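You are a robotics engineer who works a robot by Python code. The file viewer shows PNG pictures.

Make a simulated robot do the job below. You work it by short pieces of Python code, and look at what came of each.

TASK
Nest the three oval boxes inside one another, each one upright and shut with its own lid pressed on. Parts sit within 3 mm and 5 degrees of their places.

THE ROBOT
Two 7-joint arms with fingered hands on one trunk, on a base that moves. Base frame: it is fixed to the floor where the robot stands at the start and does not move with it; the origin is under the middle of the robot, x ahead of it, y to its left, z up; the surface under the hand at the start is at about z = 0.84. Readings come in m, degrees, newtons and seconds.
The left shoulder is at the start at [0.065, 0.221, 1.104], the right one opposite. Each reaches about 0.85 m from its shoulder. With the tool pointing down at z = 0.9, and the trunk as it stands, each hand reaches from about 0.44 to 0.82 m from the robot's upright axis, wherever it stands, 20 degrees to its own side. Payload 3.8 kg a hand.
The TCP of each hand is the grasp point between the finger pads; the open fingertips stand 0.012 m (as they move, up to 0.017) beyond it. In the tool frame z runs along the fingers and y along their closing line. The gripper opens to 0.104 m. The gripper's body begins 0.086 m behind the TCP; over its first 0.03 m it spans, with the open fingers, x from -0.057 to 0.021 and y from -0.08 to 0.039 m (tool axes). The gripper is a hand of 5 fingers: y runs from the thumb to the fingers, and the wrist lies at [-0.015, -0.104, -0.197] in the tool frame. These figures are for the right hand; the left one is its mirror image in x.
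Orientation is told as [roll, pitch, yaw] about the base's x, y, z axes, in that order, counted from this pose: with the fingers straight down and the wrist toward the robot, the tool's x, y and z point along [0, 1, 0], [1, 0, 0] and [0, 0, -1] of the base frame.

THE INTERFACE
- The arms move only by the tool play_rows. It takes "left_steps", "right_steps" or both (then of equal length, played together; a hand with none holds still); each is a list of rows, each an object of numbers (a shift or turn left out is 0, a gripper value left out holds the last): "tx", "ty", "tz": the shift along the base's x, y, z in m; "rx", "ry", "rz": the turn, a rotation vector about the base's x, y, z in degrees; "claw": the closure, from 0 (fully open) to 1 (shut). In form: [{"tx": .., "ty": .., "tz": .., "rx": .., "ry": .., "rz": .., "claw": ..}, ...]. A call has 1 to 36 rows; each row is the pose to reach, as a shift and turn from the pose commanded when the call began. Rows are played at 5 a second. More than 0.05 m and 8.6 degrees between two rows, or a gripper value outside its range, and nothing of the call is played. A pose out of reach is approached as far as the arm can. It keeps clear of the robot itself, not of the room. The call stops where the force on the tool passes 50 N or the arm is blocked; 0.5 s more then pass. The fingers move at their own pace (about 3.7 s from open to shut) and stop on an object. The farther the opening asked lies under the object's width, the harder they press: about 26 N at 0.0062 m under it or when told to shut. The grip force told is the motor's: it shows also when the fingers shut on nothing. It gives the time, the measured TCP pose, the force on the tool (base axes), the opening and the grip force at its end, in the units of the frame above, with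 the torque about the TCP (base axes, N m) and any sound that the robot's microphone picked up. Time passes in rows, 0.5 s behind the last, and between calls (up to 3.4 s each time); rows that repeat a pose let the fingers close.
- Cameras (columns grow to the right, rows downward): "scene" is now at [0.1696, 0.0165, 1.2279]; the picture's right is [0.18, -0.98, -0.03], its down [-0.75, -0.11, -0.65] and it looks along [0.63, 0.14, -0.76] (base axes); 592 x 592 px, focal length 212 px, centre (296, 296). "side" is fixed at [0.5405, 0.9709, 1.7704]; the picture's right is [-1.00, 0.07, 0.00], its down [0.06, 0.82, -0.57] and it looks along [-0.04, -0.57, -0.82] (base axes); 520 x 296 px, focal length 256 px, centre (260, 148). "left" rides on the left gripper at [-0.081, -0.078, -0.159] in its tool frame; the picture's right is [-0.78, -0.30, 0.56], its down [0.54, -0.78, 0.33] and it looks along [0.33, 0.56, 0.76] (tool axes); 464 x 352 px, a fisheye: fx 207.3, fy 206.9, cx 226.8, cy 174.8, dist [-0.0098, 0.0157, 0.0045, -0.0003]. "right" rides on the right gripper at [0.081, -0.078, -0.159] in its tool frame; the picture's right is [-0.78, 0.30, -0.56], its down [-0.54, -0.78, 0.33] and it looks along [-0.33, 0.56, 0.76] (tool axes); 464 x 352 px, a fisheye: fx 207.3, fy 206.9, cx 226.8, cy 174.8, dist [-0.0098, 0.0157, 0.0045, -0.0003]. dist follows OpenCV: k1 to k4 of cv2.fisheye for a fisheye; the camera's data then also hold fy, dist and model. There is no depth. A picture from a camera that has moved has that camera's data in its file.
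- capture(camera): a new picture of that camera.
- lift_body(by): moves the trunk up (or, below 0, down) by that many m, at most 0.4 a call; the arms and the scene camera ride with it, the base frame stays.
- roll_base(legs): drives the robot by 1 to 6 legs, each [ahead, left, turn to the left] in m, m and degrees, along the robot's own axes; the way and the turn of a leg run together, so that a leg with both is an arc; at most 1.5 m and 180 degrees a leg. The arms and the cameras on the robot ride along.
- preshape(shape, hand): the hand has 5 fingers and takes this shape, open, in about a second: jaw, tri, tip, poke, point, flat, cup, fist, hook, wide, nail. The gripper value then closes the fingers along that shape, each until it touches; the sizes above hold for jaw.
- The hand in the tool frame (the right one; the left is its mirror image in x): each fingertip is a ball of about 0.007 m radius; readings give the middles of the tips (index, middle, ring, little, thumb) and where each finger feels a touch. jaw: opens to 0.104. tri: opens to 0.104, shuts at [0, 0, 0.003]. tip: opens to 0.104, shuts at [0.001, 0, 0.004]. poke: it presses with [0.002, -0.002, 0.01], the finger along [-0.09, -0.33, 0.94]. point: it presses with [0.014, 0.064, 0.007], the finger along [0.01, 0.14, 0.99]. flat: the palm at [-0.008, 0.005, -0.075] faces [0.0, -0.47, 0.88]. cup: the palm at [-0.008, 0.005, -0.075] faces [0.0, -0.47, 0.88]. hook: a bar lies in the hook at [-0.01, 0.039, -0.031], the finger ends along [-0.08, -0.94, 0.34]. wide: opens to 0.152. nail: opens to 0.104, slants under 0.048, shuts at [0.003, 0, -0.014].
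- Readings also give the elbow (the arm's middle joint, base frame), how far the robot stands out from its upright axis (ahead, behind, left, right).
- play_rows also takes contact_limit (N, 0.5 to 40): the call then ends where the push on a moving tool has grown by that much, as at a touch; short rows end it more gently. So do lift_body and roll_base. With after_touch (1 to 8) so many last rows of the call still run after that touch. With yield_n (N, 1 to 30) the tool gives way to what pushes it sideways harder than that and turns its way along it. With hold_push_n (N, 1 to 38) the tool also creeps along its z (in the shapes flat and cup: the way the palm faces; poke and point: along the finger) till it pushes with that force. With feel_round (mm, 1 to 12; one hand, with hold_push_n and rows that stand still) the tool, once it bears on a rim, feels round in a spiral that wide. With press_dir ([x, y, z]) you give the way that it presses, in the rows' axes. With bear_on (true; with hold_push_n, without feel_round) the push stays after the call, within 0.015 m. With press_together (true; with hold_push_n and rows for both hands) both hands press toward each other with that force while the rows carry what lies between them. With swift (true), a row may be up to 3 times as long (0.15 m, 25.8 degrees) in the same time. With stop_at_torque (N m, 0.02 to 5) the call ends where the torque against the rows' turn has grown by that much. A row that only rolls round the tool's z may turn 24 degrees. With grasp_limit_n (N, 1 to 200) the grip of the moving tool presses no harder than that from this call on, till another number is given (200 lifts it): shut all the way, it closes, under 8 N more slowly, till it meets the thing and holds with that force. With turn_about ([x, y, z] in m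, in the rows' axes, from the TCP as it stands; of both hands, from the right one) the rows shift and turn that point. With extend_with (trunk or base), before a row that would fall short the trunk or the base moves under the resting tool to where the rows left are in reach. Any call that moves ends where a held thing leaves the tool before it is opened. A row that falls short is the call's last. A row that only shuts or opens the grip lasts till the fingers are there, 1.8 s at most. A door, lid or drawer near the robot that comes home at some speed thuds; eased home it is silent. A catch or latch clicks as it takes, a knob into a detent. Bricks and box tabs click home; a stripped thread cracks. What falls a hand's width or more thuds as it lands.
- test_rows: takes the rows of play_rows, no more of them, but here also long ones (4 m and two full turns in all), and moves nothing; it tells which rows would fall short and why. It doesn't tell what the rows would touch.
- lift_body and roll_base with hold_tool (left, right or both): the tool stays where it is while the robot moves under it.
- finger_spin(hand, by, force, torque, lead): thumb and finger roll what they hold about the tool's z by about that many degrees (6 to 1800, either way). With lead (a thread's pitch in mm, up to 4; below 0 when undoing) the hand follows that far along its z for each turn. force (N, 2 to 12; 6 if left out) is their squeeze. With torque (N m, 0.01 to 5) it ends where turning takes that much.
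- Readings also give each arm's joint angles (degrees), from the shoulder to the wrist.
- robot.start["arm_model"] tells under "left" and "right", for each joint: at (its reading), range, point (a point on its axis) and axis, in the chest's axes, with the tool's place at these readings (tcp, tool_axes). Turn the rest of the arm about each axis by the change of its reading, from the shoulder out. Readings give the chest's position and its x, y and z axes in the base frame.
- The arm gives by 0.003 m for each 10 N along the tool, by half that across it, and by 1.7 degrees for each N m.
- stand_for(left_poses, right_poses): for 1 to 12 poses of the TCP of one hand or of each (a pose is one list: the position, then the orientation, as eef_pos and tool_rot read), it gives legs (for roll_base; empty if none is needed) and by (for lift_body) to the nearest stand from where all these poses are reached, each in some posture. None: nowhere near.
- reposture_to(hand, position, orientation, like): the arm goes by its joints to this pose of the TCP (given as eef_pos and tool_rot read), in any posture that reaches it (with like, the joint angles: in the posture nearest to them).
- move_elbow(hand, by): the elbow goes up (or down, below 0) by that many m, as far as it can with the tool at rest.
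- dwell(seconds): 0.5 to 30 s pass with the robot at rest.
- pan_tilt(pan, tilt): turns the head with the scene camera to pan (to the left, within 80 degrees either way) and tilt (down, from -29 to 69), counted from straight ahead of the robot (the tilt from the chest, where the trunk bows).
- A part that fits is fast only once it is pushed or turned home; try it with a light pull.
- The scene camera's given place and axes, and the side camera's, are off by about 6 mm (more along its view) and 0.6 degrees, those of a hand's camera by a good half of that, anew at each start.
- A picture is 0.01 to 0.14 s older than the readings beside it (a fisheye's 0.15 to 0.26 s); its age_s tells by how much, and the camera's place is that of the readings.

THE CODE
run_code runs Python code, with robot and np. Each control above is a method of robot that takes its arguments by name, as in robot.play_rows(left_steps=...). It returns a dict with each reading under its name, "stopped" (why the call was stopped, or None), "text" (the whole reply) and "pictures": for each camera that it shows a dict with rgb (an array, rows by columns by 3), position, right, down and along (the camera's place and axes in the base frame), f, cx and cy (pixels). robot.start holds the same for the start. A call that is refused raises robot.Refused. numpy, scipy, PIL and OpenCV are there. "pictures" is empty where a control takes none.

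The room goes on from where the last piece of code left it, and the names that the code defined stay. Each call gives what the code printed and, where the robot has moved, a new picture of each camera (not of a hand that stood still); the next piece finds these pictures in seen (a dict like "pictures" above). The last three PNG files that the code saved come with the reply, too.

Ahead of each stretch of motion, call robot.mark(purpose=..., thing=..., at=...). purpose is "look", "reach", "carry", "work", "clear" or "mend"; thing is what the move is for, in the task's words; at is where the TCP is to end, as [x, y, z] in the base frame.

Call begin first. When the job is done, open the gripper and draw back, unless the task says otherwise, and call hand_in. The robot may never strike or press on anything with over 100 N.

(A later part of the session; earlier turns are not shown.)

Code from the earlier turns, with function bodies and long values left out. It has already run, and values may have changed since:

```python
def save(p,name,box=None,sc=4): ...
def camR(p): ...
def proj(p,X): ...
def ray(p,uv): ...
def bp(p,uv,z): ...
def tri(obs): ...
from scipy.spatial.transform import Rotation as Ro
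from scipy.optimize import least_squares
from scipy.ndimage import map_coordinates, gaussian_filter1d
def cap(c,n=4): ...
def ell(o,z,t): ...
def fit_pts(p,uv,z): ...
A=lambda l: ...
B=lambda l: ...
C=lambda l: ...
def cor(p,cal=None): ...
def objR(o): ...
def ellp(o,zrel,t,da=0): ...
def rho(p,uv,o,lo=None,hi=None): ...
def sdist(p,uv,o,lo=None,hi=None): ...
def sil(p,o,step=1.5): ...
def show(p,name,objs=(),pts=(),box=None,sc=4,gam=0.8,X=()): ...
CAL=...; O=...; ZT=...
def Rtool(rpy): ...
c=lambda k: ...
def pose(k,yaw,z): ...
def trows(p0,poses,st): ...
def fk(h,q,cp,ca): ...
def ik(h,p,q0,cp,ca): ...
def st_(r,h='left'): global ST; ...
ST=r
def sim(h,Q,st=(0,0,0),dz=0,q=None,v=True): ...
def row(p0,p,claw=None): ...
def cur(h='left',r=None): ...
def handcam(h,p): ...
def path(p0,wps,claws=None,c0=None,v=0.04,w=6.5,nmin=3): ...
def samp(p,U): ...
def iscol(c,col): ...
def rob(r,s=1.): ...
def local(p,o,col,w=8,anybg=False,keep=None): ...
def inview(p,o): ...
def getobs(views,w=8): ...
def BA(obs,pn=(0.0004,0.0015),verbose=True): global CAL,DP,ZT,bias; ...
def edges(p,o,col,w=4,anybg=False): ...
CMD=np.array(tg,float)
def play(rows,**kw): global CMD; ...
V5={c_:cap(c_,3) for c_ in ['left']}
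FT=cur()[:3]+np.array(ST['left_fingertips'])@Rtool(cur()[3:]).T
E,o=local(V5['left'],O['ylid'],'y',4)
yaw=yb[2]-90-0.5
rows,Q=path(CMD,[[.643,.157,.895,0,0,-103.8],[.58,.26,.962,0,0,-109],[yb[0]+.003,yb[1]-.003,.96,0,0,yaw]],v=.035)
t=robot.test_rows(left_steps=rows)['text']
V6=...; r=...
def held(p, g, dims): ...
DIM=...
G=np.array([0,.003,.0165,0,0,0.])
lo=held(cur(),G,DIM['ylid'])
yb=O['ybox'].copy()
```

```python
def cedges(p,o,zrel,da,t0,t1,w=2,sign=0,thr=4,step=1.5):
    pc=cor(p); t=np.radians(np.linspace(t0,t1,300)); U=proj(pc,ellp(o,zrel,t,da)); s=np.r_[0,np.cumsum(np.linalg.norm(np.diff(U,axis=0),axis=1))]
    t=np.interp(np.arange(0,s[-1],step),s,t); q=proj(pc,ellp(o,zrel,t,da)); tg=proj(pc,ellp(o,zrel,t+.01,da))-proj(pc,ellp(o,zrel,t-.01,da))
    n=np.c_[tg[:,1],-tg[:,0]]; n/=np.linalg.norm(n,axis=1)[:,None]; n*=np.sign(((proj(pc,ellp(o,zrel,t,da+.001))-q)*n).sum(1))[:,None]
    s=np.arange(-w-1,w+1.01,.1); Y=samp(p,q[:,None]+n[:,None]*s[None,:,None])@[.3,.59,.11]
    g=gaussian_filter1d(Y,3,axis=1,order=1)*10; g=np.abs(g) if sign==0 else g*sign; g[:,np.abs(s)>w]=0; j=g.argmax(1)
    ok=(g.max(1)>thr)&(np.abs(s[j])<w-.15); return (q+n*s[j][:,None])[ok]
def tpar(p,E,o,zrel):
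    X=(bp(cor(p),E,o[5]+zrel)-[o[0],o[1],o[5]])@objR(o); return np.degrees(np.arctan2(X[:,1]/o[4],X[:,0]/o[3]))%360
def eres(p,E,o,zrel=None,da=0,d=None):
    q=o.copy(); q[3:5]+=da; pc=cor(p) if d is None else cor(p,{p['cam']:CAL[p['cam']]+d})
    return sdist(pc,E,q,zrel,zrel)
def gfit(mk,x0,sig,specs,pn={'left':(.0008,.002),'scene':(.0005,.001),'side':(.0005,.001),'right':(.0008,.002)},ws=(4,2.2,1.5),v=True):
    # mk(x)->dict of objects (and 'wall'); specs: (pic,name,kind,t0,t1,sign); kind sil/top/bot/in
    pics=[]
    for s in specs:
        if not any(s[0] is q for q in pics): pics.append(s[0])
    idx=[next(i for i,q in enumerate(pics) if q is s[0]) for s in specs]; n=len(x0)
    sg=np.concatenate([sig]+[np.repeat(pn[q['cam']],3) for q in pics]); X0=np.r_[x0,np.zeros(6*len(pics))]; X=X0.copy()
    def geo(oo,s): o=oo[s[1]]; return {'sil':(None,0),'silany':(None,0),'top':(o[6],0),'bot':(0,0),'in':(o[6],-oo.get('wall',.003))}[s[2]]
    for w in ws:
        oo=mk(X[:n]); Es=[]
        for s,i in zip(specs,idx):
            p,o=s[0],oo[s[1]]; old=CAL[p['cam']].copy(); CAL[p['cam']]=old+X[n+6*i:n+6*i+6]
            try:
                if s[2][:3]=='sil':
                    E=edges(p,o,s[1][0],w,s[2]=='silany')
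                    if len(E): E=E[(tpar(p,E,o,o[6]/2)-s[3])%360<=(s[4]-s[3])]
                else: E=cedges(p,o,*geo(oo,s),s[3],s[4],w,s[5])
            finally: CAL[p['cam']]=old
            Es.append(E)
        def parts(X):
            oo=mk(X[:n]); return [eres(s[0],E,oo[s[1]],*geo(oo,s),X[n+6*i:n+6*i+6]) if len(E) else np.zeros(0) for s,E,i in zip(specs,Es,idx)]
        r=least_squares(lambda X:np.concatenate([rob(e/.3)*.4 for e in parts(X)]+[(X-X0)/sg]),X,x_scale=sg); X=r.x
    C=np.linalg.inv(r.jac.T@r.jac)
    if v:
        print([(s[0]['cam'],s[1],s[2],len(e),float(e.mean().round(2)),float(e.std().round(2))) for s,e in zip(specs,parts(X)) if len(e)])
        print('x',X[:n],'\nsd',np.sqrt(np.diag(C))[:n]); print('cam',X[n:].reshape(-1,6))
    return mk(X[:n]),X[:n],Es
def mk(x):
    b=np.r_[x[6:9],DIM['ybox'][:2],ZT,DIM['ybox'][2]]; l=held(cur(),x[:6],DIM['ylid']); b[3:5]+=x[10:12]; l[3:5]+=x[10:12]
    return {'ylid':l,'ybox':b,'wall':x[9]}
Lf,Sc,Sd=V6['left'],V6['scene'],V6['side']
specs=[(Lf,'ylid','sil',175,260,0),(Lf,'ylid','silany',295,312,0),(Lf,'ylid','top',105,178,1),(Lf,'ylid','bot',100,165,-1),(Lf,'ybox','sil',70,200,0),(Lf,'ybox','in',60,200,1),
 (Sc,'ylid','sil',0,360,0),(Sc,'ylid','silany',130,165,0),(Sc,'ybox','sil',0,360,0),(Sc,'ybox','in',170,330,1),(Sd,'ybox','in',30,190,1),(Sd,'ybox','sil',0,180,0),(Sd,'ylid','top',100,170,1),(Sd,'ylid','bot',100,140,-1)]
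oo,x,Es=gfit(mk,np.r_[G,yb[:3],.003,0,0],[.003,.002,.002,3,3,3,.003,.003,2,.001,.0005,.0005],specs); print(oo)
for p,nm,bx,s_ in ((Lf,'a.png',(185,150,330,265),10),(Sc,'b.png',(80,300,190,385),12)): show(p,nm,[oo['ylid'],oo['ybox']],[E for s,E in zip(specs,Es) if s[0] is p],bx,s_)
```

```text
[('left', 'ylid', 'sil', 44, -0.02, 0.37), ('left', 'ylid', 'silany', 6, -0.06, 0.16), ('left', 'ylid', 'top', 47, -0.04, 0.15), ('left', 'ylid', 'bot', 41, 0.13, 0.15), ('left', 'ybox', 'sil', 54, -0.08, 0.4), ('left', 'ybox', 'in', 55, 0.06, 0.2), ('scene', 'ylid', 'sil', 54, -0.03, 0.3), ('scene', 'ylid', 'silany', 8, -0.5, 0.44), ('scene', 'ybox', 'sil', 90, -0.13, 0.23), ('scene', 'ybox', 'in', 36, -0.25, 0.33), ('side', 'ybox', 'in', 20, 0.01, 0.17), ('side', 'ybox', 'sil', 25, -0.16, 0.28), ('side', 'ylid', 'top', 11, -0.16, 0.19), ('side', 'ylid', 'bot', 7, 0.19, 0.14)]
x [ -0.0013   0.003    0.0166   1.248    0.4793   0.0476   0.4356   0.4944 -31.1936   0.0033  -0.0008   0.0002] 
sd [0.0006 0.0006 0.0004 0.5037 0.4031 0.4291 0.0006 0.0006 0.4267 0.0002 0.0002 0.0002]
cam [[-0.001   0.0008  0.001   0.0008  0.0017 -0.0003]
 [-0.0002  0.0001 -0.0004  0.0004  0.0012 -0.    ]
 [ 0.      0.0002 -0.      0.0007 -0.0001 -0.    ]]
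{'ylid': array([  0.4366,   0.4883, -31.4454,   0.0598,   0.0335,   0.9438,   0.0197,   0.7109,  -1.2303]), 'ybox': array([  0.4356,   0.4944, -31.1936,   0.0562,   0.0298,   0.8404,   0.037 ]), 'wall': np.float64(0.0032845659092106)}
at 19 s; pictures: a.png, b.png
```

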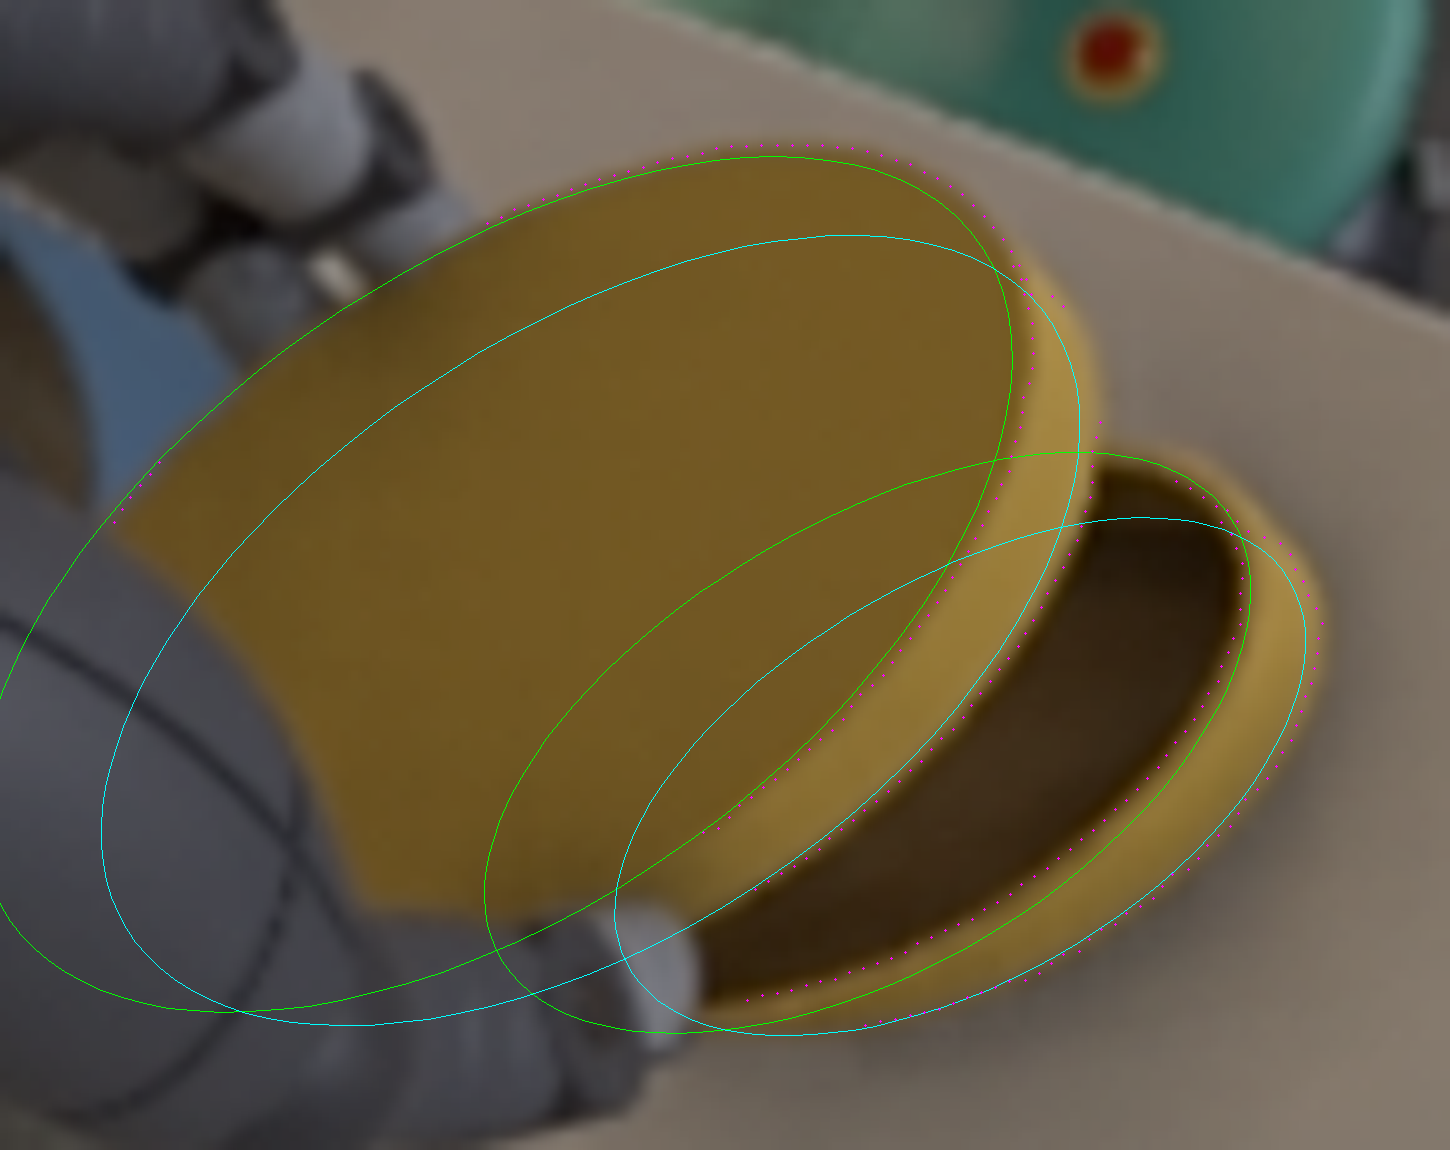

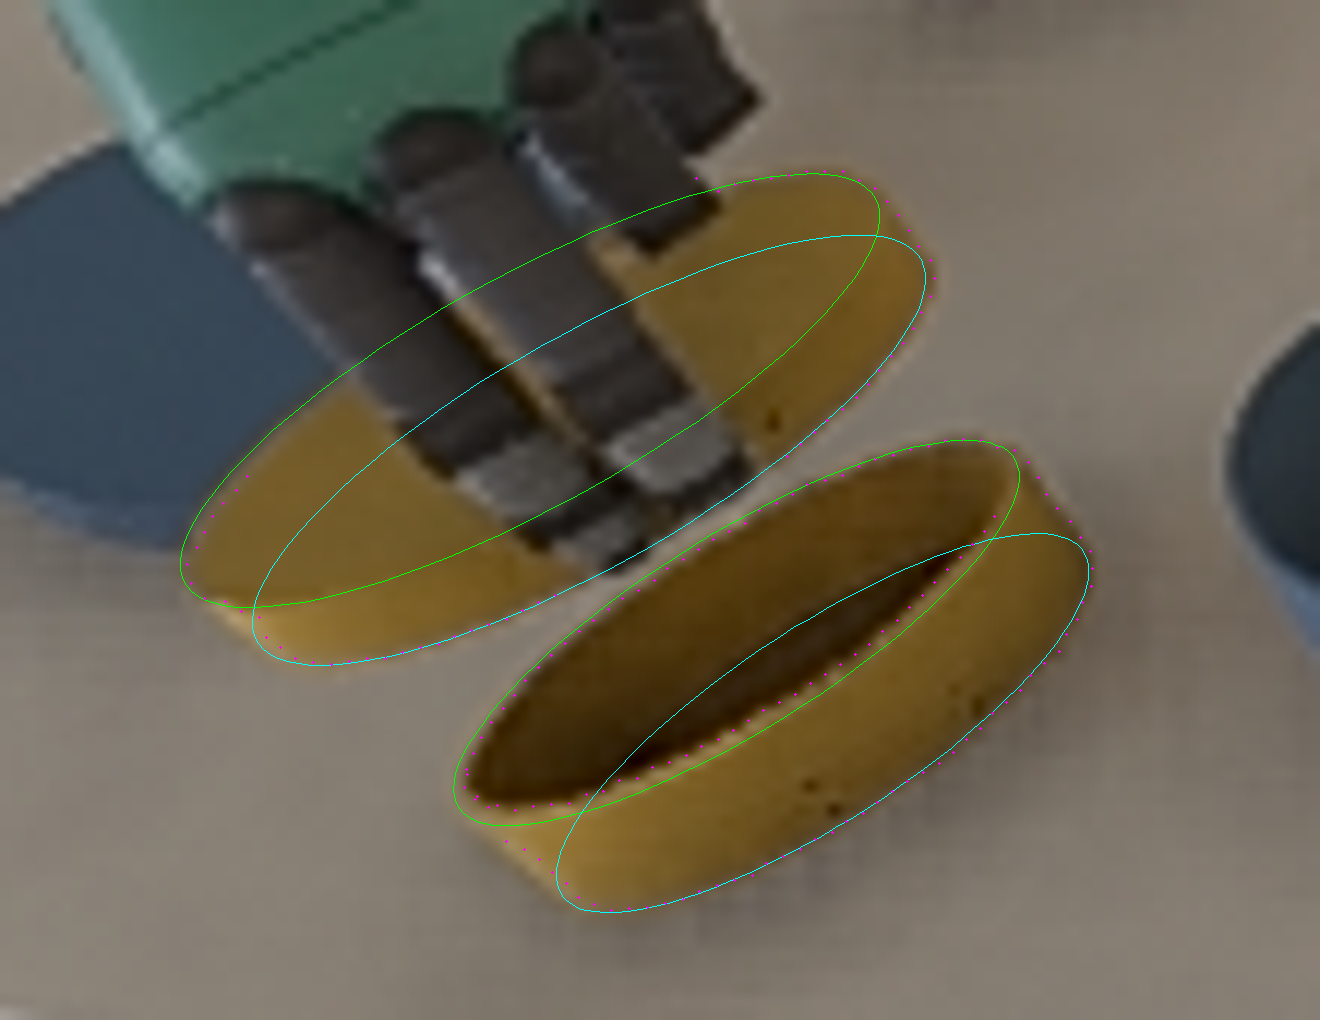

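```python
G=x[:6].copy(); G[3:5]*=0.8; YB=oo['ybox'].copy()
def tool_for(g,xy,th,z):
    R=Ro.from_euler('z',th,degrees=True).as_matrix(); Rt=R@np.diag([1,-1,-1.])@Ro.from_rotvec(g[3:6],degrees=True).as_matrix().T
    p=np.r_[xy,z]-Rt@g[:3]; return np.r_[p,Ro.from_matrix(Rt@Rtool([0,0,0]).T).as_euler('xyz',degrees=True)]
T=tool_for(G,YB[:2],YB[2],ZT+.037+.006); print(T)
rows,Q=path(cur(),[np.r_[T[:2],T[2]+.025,T[3:]],T],v=.018); r=play(rows)
V7={c_:cap(c_,3) for c_ in ['left','scene','side']}
lo=held(cur(),G,DIM['ylid']); print(lo)
show(V7['left'],'a.png',[lo,YB],box=(185,150,330,265),sc=10)
show(V7['scene'],'b.png',[lo,YB],box=(90,305,190,385),sc=12)
show(V7['side'],'c.png',[lo,YB],box=(245,145,315,200),sc=16)
```

```text
[   0.4386    0.4965    0.8999   -0.3839   -0.9982 -121.1427]
t 20.3 stopped None | pos [0.4383, 0.4959, 0.899] rot [-0.6, -0.8, -121.4] F [-0.1, -0.8, -0.9] T [-0.01, -0.01, -0.01] w 0.0583 gf 26.2 
 q [61.5, 79.3, -70.5, 77.1, 117.6, -98.7, -125.6] elbow [0.1912, 0.5306, 1.1751] chest [0.0788, 0.0312, 1.2148]
 cmd [   0.4387    0.496     0.8995   -0.58     -1.0005 -121.3657] tips [[-0.0085, 0.0396, 0.0046], [0.0084, 0.0401, 0.0042], [0.0002, -0.0347, 0.0027]]
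{'left_touch': [[-0.0082, 0.0351, 0.004], [0.0079, 0.0361, 0.0037], None, None, [-0.0001, -0.0304, 0.0026]], "left joints allow a turn about the tool's z of": [60.0, -110.0]}
[  0.4353   0.4939 -31.4543   0.0606   0.0333   0.8825   0.0197   0.2818   0.0812]
at 20 s; pictures: scene, left, side, a.png, b.png, c.png
```

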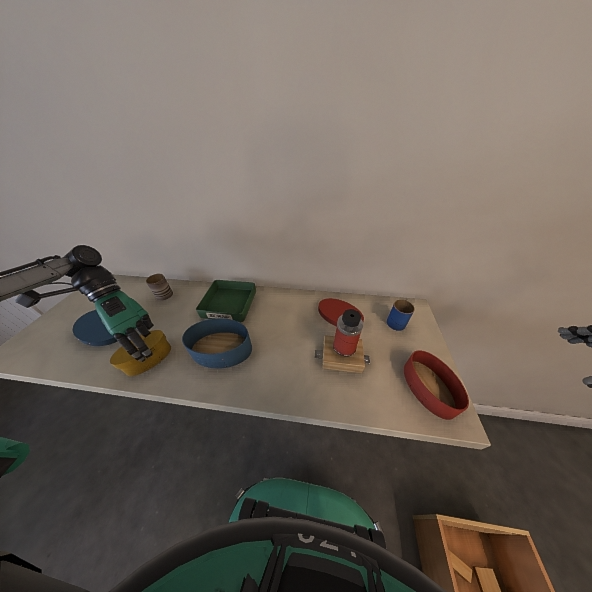

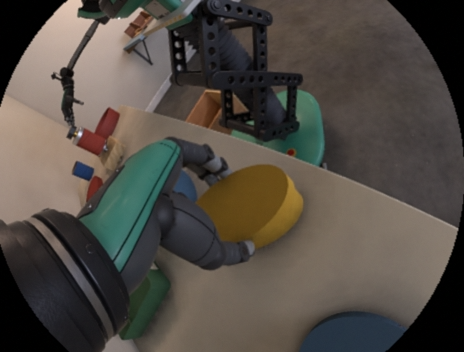

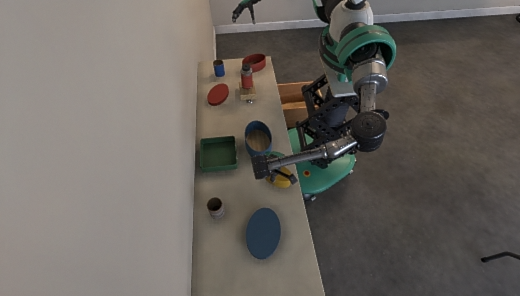

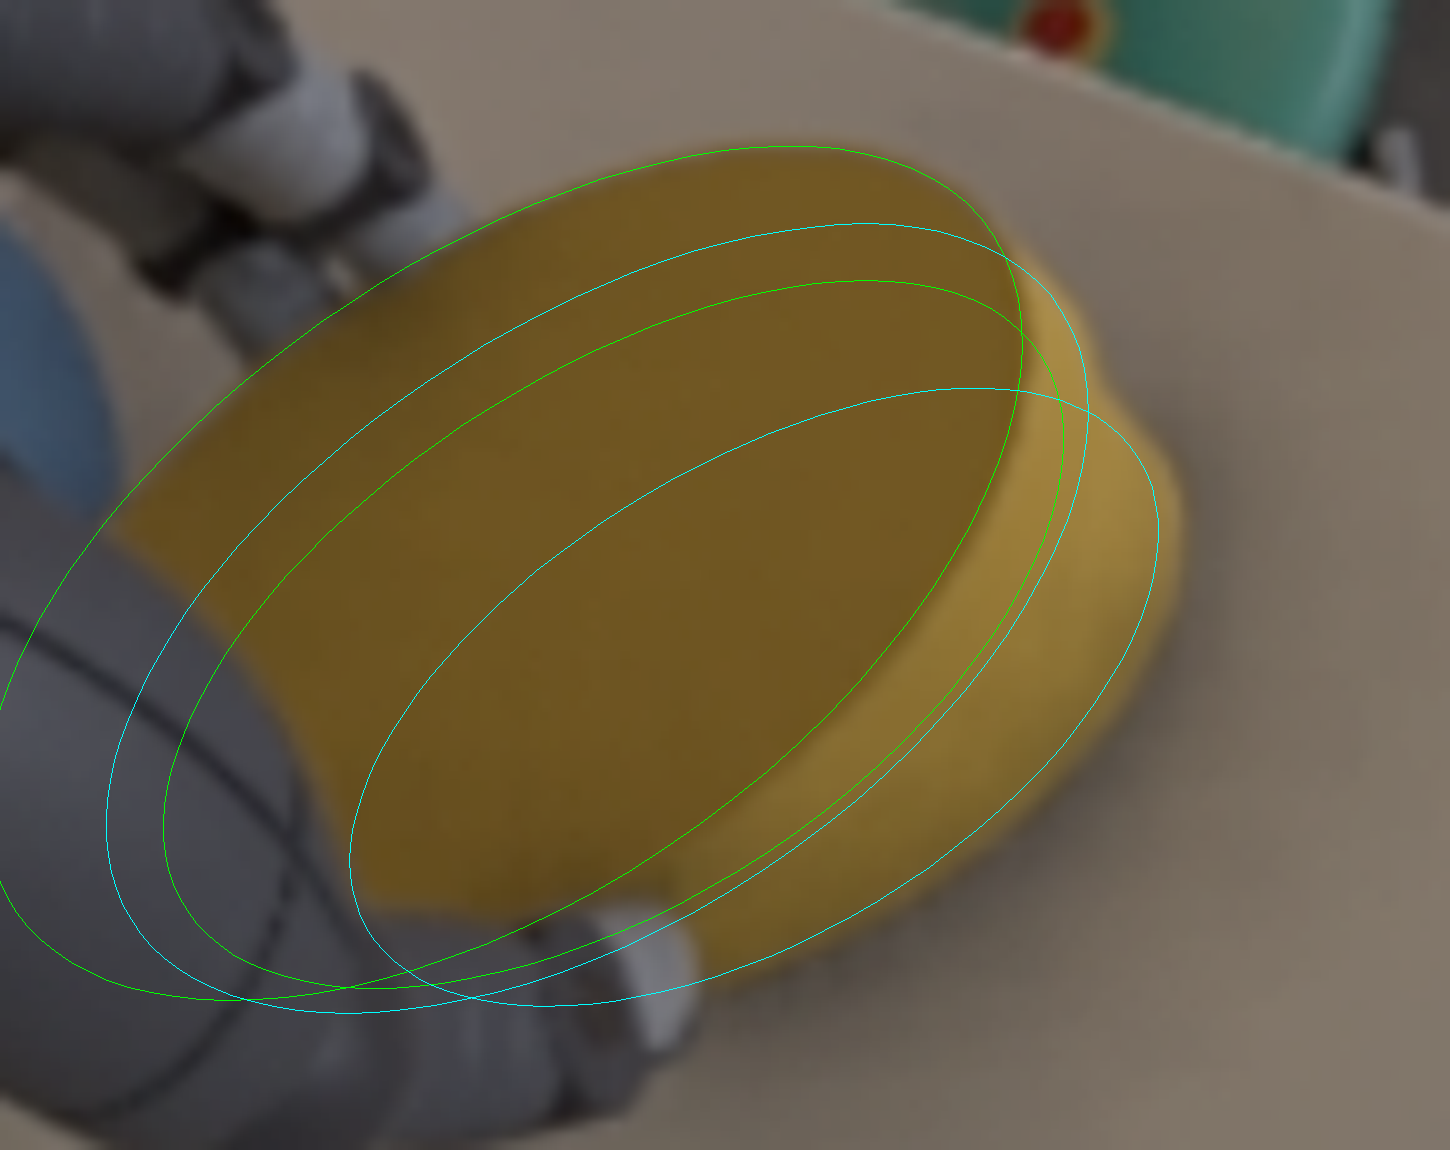

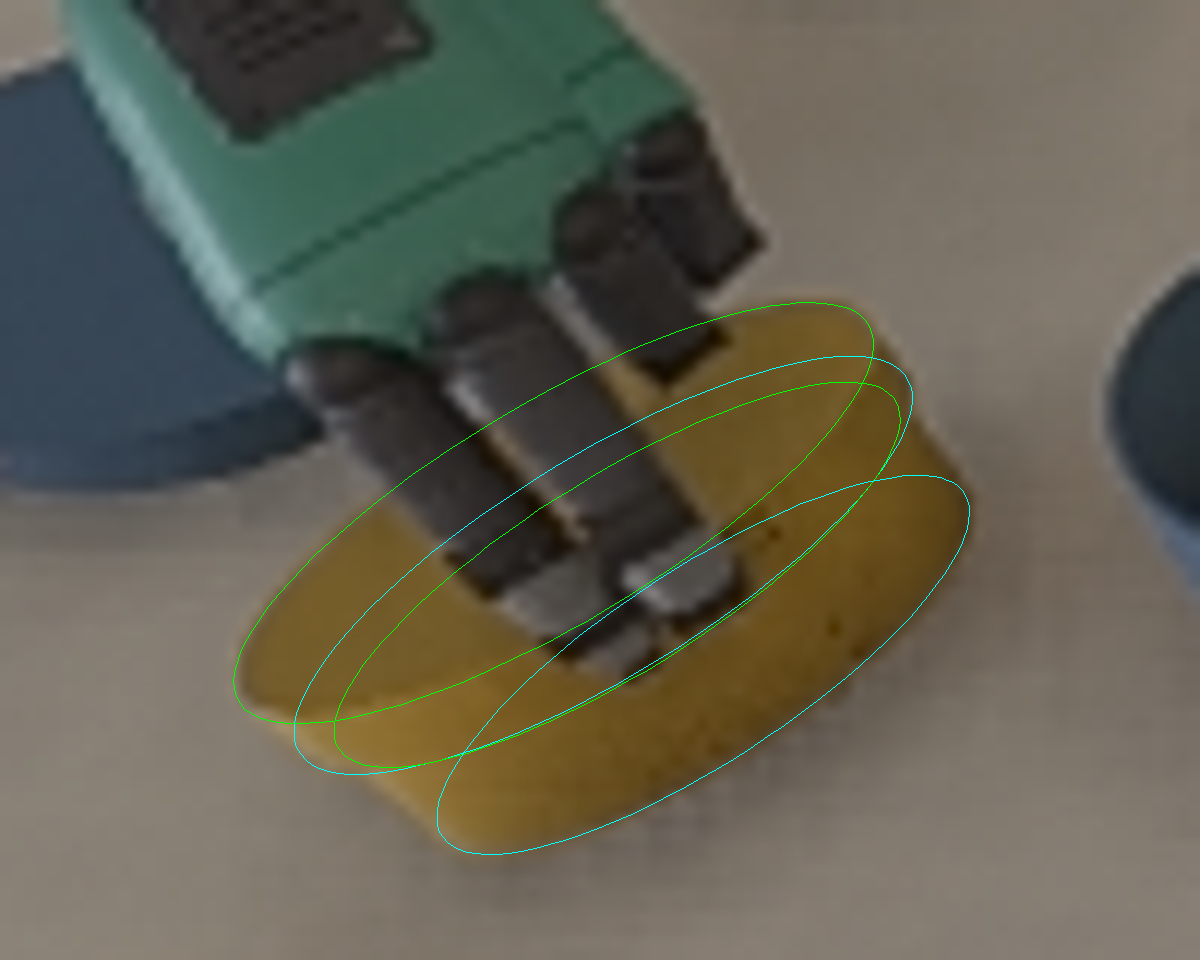

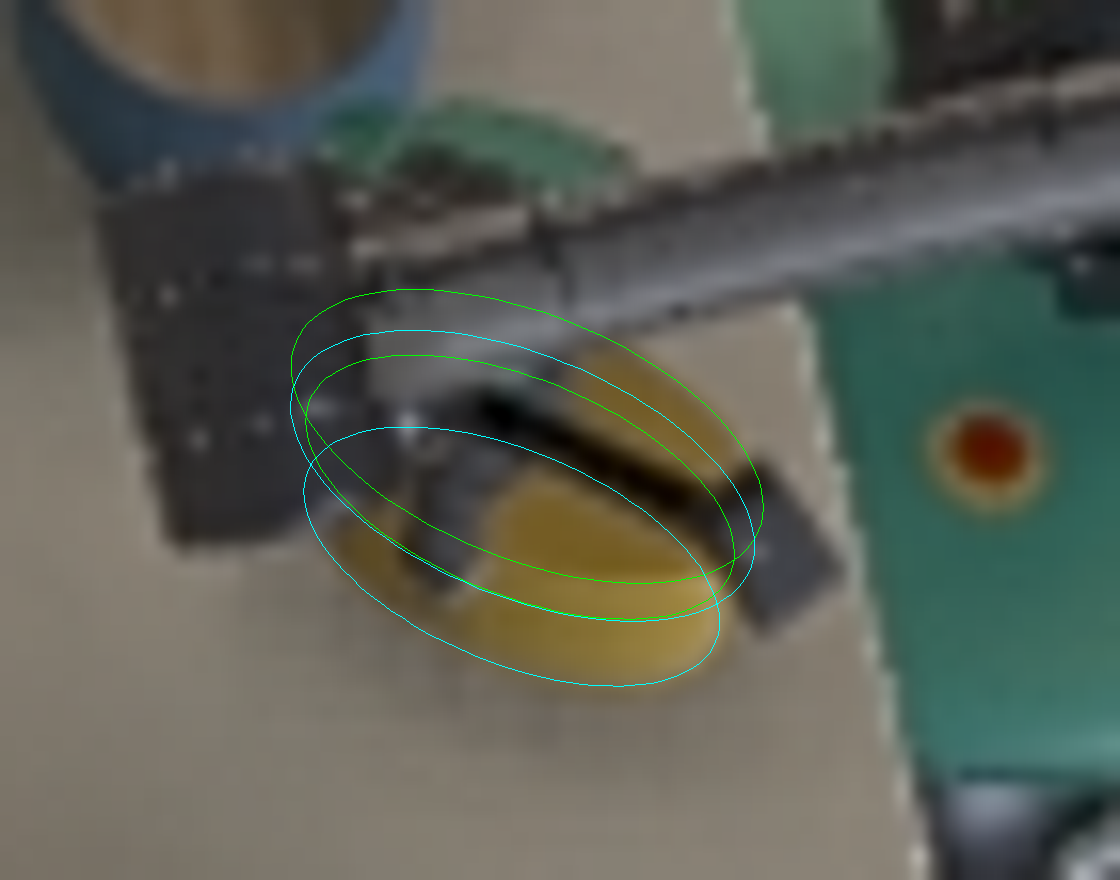

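```python
P6=np.array([0.4393,0.4902,0.9604,0.2,0,-121.4]); P7=cur()
def mk(x):
    b=np.r_[x[6:9],DIM['ybox'][:2],ZT,DIM['ybox'][2]]; b[3:5]+=x[10:12]; d=np.array(DIM['ylid'])+[x[10],x[11],0]
    return {'ylid':held(P6+x[12:18],x[:6],d),'ylid2':held(P7+x[18:24],x[:6],d),'ybox':b,'wall':x[9]}
L7,S7,D7=V7['left'],V7['scene'],V7['side']
sp2=specs+[(L7,'ylid2','sil',185,260,0),(L7,'ylid2','sil',295,312,0),(L7,'ylid2','top',105,178,1),(L7,'ybox','sil',85,190,0),(S7,'ylid2','sil',-10,60,0),(S7,'ylid2','sil',125,185,0),(S7,'ybox','sil',190,350,0),(D7,'ylid2','top',110,160,1),(D7,'ybox','sil',100,170,0)]
pn_=[.0004]*3+[.1]*3
oo,x,Es=gfit(mk,np.r_[G,YB[:3],.003,0,0,np.zeros(12)],[.003,.002,.002,3,3,3,.003,.003,2,.001,.0005,.0005]+pn_+pn_,sp2); print(oo)
```

```text
[('left', 'ylid', 'sil', 44, -0.05, 0.35), ('left', 'ylid', 'silany', 6, -0.13, 0.17), ('left', 'ylid', 'top', 47, -0.03, 0.15), ('left', 'ylid', 'bot', 41, 0.12, 0.15), ('left', 'ybox', 'sil', 54, -0.11, 0.4), ('left', 'ybox', 'in', 55, 0.07, 0.23), ('scene', 'ylid', 'sil', 55, -0.05, 0.3), ('scene', 'ylid', 'silany', 9, -0.68, 0.48), ('scene', 'ybox', 'sil', 91, -0.17, 0.27), ('scene', 'ybox', 'in', 36, -0.24, 0.35), ('side', 'ybox', 'in', 20, -0.0, 0.18), ('side', 'ybox', 'sil', 25, -0.2, 0.27), ('side', 'ylid', 'top', 11, -0.13, 0.2), ('side', 'ylid', 'bot', 7, 0.19, 0.15), ('left', 'ylid2', 'sil', 40, 0.01, 0.19), ('left', 'ylid2', 'sil', 3, -0.04, 0.08), ('left', 'ylid2', 'top', 47, 0.0, 0.16), ('left', 'ybox', 'sil', 56, 0.11, 0.27), ('scene', 'ylid2', 'sil', 11, 0.04, 0.09), ('scene', 'ylid2', 'sil', 11, 0.12, 0.25), ('scene', 'ybox', 'sil', 43, 0.05, 0.25), ('side', 'ylid2', 'top', 8, 0.11, 0.17), ('side', 'ybox', 'sil', 10, -0.4, 0.4)]
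x [ -0.0013   0.003    0.016    1.3735   0.4128   0.155    0.4357   0.4947 -31.4019   0.0034  -0.0007   0.0003   0.       0.0002  -0.0003   0.0127   0.0065
  -0.0034  -0.      -0.0002   0.0004  -0.0127  -0.006    0.0032] 
sd [0.0005 0.0006 0.0005 0.4529 0.3496 0.3691 0.0005 0.0005 0.3651 0.0002 0.0002 0.0002 0.0003 0.0003 0.0004 0.0987 0.0991 0.0987 0.0003 0.0003 0.0004 0.0988
 0.0992 0.0988]
cam [[-0.0011  0.0008  0.0003  0.0012  0.0012 -0.0005]
 [-0.0003  0.0001 -0.0005  0.0004  0.0014 -0.0002]
 [ 0.      0.0002 -0.      0.001  -0.0001 -0.0001]
 [-0.001  -0.0001  0.001  -0.0005  0.002  -0.0003]
 [-0.0003  0.0001 -0.0002  0.0002  0.0009 -0.0001]
 [ 0.      0.0001 -0.      0.0004 -0.0002 -0.    ]]
{'ylid': array([  0.4367,   0.4885, -31.5559,   0.0599,   0.0336,   0.9441,   0.0197,   0.8504,  -1.2542]), 'ylid2': array([  0.4353,   0.4938, -31.5606,   0.0599,   0.0336,   0.8834,   0.0197,   0.587 ,  -0.1264]), 'ybox': array([  0.4357,   0.4947, -31.4019,   0.0563,   0.0299,   0.8404,   0.037 ]), 'wall': np.float64(0.0033931267192485225)}
at 20 s; pictures: none, as the robot has not moved
```

```python
G=x[:6].copy(); YB=oo['ybox'].copy()
robot.mark(purpose='work',thing='lid of the small (yellow) box: press it on',at=[0.439,0.4968,0.877])
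rows=[dict(tx=.0004,ty=.001,tz=-z,rx=-.3,rz=.15) for z in (.002,.004,.006,.008,.010,.013,.016,.018,.020,.022,.024)]
r=play(rows,contact_limit=4); print(r['text'][:300])
```

```text
t 23.2 stopped stopped in row 11 (left hand): the force on the tool changed by as much as was asked; the commanded pose now lies on the row's line, as far along as the tool got | pos [0.4391, 0.4961, 0.8786] rot [-0.1, -0.9, -121.4] F [0.2, -0.3, 2.3] T [0.08, 0.01, 0.02] w 0.058 gf 25.4 
 q [59.6, 77.7, -70.9, 74.7, 117.4, -97.0, -127.7] elbow [0.2, 0.5325, 1.1684] chest [0.0786, 0.031, 1.2148]
 cmd [   0.4391    0.497     0.8755   -0.4241   -1.2568 -121.2188] tips [[-0.0085, 0.0396, 0.0046], [0.0084, 0.0401, 0.0042], [0.0002, -0.0347, 0.0027]]
{'left_touch': [[-0.0077, 0.0364, 0.003], [0.0086, 0.0362, 0.0033], None, None, [0.0, -0.0297, 0.0027]], "left joints allow a turn about the tool's z of": [60.0, -100.0], 'stopped in row 11 (left hand)': "the force on the tool changed by as much as was asked; the commanded pose now lies on the row's line, as far along as the tool got"}
t: 23.2
left_eef_pos: [0.4391, 0.4961, 0.8786]
left_tool_rot: [-0.1, -0.9, -121.4]
left_ft_force: [0.2, -0.3, 2.3]
left_wrist_torque: [0.08, 0.01, 0.02]
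left_grip_width: 0.058
left_grasp_force: 25.4
left_shape: tri
left_fingertips: [[-0.0085, 0.0396, 0.0046], [0.0084, 0.0401, 0.0042], [0.025, -0.003
at 23 s; pictures: scene, left, side
```

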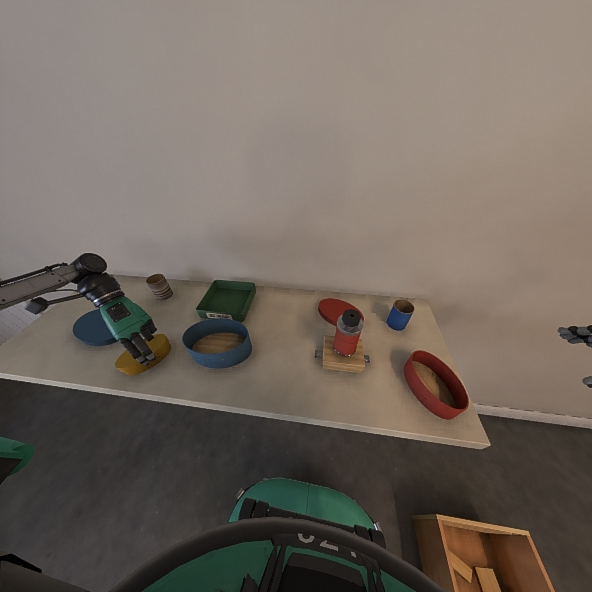

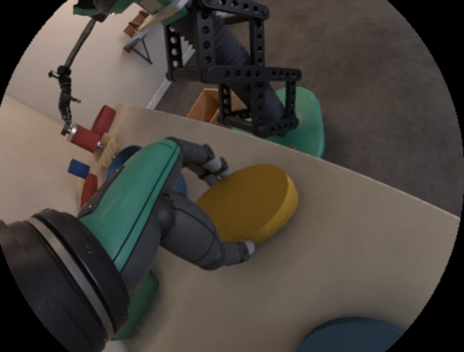

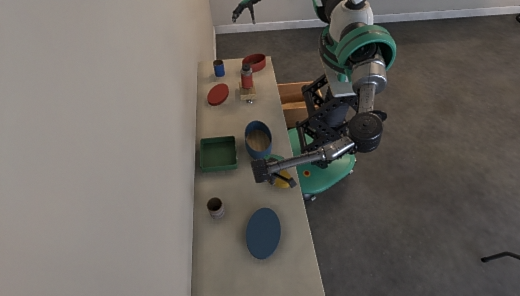

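```python
V8={c_:cap(c_,2) for c_ in ['left','scene']}; P8=cur(); CMD=cur()
r=play([dict(tz=0)]*6,hold_push_n=18); print(r['text'][:600])
V9={c_:cap(c_,2) for c_ in ['left','scene']}
lo=held(cur(),G,DIM['ylid']); print(lo)
show(V9['left'],'a.png',[lo,YB],box=(185,150,330,265),sc=9)
show(V9['scene'],'b.png',[lo,YB],box=(90,305,190,385),sc=10)
```

```text
t 24.6 stopped None | pos [0.4385, 0.4951, 0.8778] rot [-0.2, -1.1, -121.5] F [-0.3, -0.4, 17.1] T [0.05, -0.01, -0.03] w 0.0579 gf 25.3 
 q [59.2, 77.2, -70.8, 74.1, 117.3, -96.9, -128.1] elbow [0.2002, 0.5288, 1.168] chest [0.0773, 0.0281, 1.2147]
 cmd [   0.4391    0.4961    0.8786   -0.1      -0.9    -121.4   ] tips [[-0.0085, 0.0396, 0.0046], [0.0077, 0.0398, 0.002], [0.0003, -0.0359, 0.0034]]
{'left_mean force': [-0.71, 1.14, 12.74], 'left_touch': [[-0.0078, 0.0348, 0.0036], [0.0082, 0.0349, 0.0029], None, None, [-0.0004, -0.0312, 0.003]], 'right_mean force': [-0.16, 0.04, 0.04], "left joints allow a turn about the tool's z of": [60.0, -100.0], 'heard': 'snap'}
t: 24.6
left_eef_pos: [0.4385, 0.4951, 0.8778]
left_tool_rot: [-0.2, -1.1, -121.5]
left_ft_force: [-0.3, -0.4, 17.1]
left_mean force: [-0.71, 1.14, 12.74]
left_wrist_torque: [0.05, -0.01, -0.03]
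left_grip_width: 0.0579
left_grasp_force: 25.3
left_shape: tri
left_fingertips: [[-0.0085, 0.0396, 0.0046], [0.0077, 0.0398, 0.002], [0.025, -0.0038, -0.066], [0.0371, -0.0057, -0.0702], [0.0003, -0.0359, 0.0034]]
left_touch: [[-0.0078, 0.0348, 0.0036], [0.0082, 0.0349, 0.0029], -, -, [-0.0004, -0.0312, 0.003]]
left_joint angles: [59.2, 77.2, -70.8, 74.1, 117.3, -96.9, -128.1]
left_elbow: [0.2002, 0.52
[  0.4356   0.493  -31.6554   0.0606   0.0333   0.8619   0.0197   0.1205  -0.3256]
at 25 s; pictures: scene, side, a.png, b.png
```

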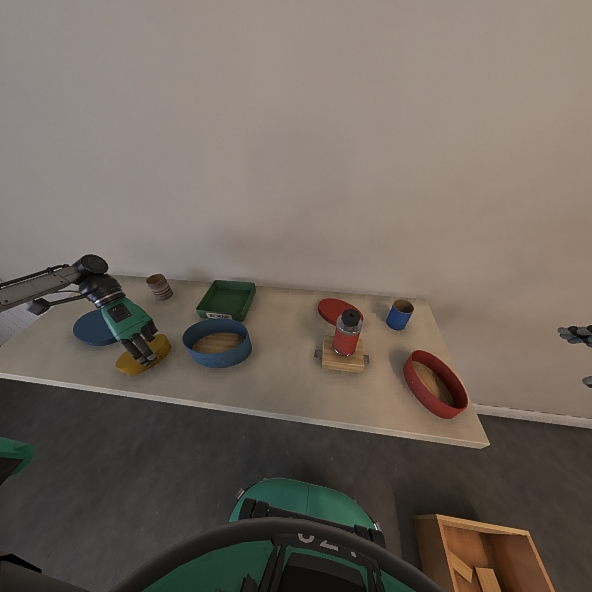

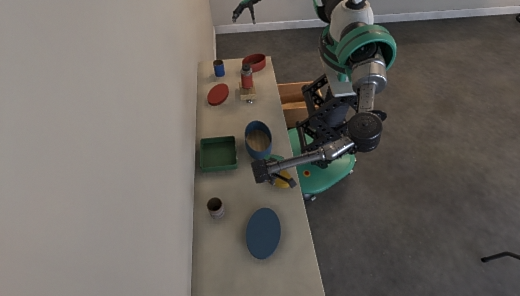

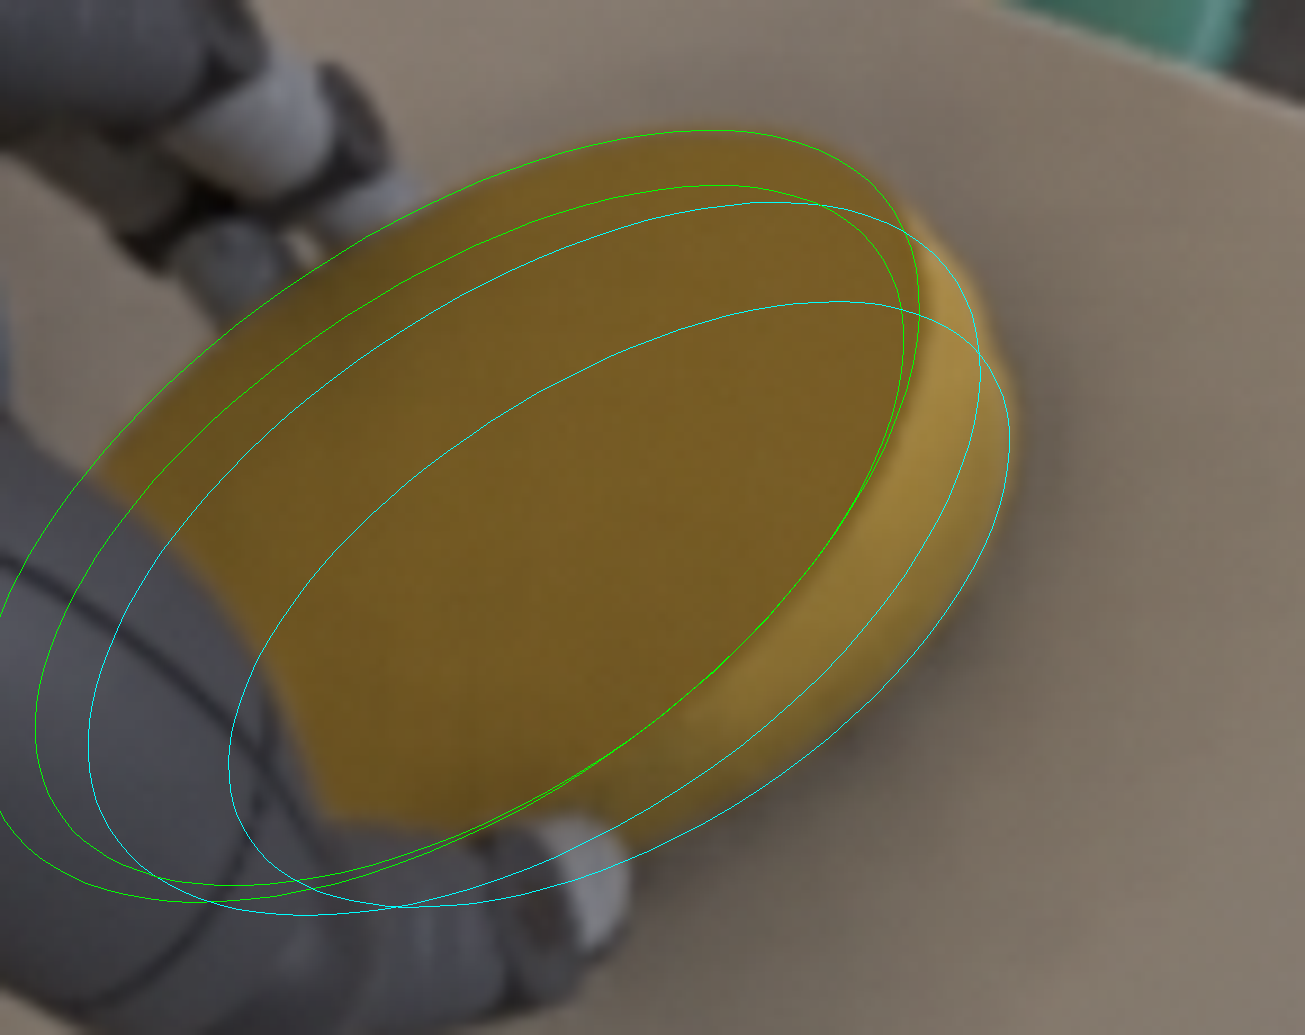

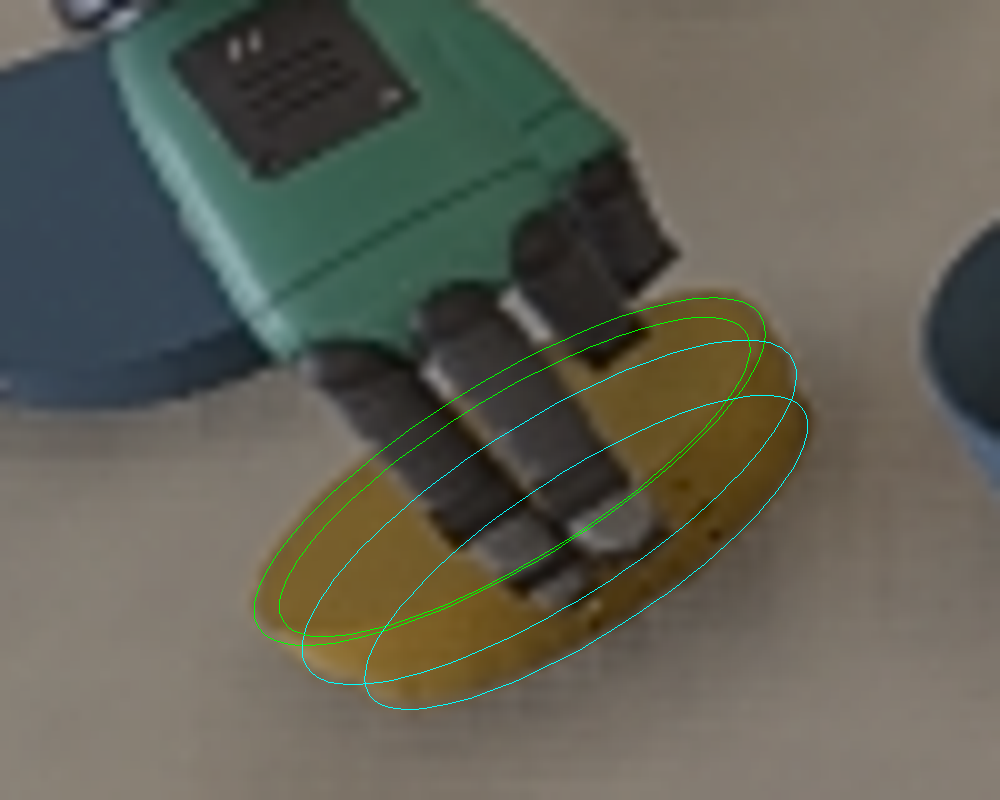

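```python
rb=O['rbox']; robot.mark(purpose='carry',thing='small (yellow) box, shut',at=[float(rb[0]),float(rb[1]),0.903])
CMD=cur()
r=play([dict(tz=z) for z in (.003,.007,.013,.022,.034,.046,.055)])
V10={c_:cap(c_,3) for c_ in ['left','scene','side']}
lo=held(cur(),G,DIM['ylid']); print(lo)
def under(g,d): g=g.copy(); g[:3]+=Ro.from_rotvec(g[3:6],degrees=True).apply([0,0,d]); return g
bo=held(cur(),under(G,.0213),DIM['ybox'])
show(V10['left'],'a.png',[lo,bo],box=(185,150,330,265),sc=9)
show(V10['scene'],'b.png',[lo,bo],box=(90,305,190,385),sc=10)
```

```text
t 26.3 stopped None | pos [0.4384, 0.4957, 0.9248] rot [-0.4, -1.3, -121.5] F [-0.6, 0.5, -0.3] T [0.01, 0.02, -0.01] w 0.0588 gf 26.4 
 q [62.0, 80.2, -67.5, 77.9, 118.1, -102.0, -123.8] elbow [0.1865, 0.5346, 1.1794] chest [0.0789, 0.0305, 1.2141]
 cmd [   0.4385    0.4951    0.9328   -0.2      -1.1    -121.5   ] tips [[-0.0092, 0.0409, 0.0039], [0.0079, 0.0401, 0.0035], [0.0003, -0.0359, 0.0034]]
{'left_touch': [[-0.0079, 0.0356, 0.0033], [0.0079, 0.0353, 0.0039], None, None, [-0.0009, -0.0316, 0.0025]], "left joints allow a turn about the tool's z of": [60.0, -110.0]}
[  0.4354   0.4936 -31.6597   0.0606   0.0333   0.9089   0.0197   0.0545  -0.0506]
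at 26 s; pictures: scene, left, side, a.png, b.png
```

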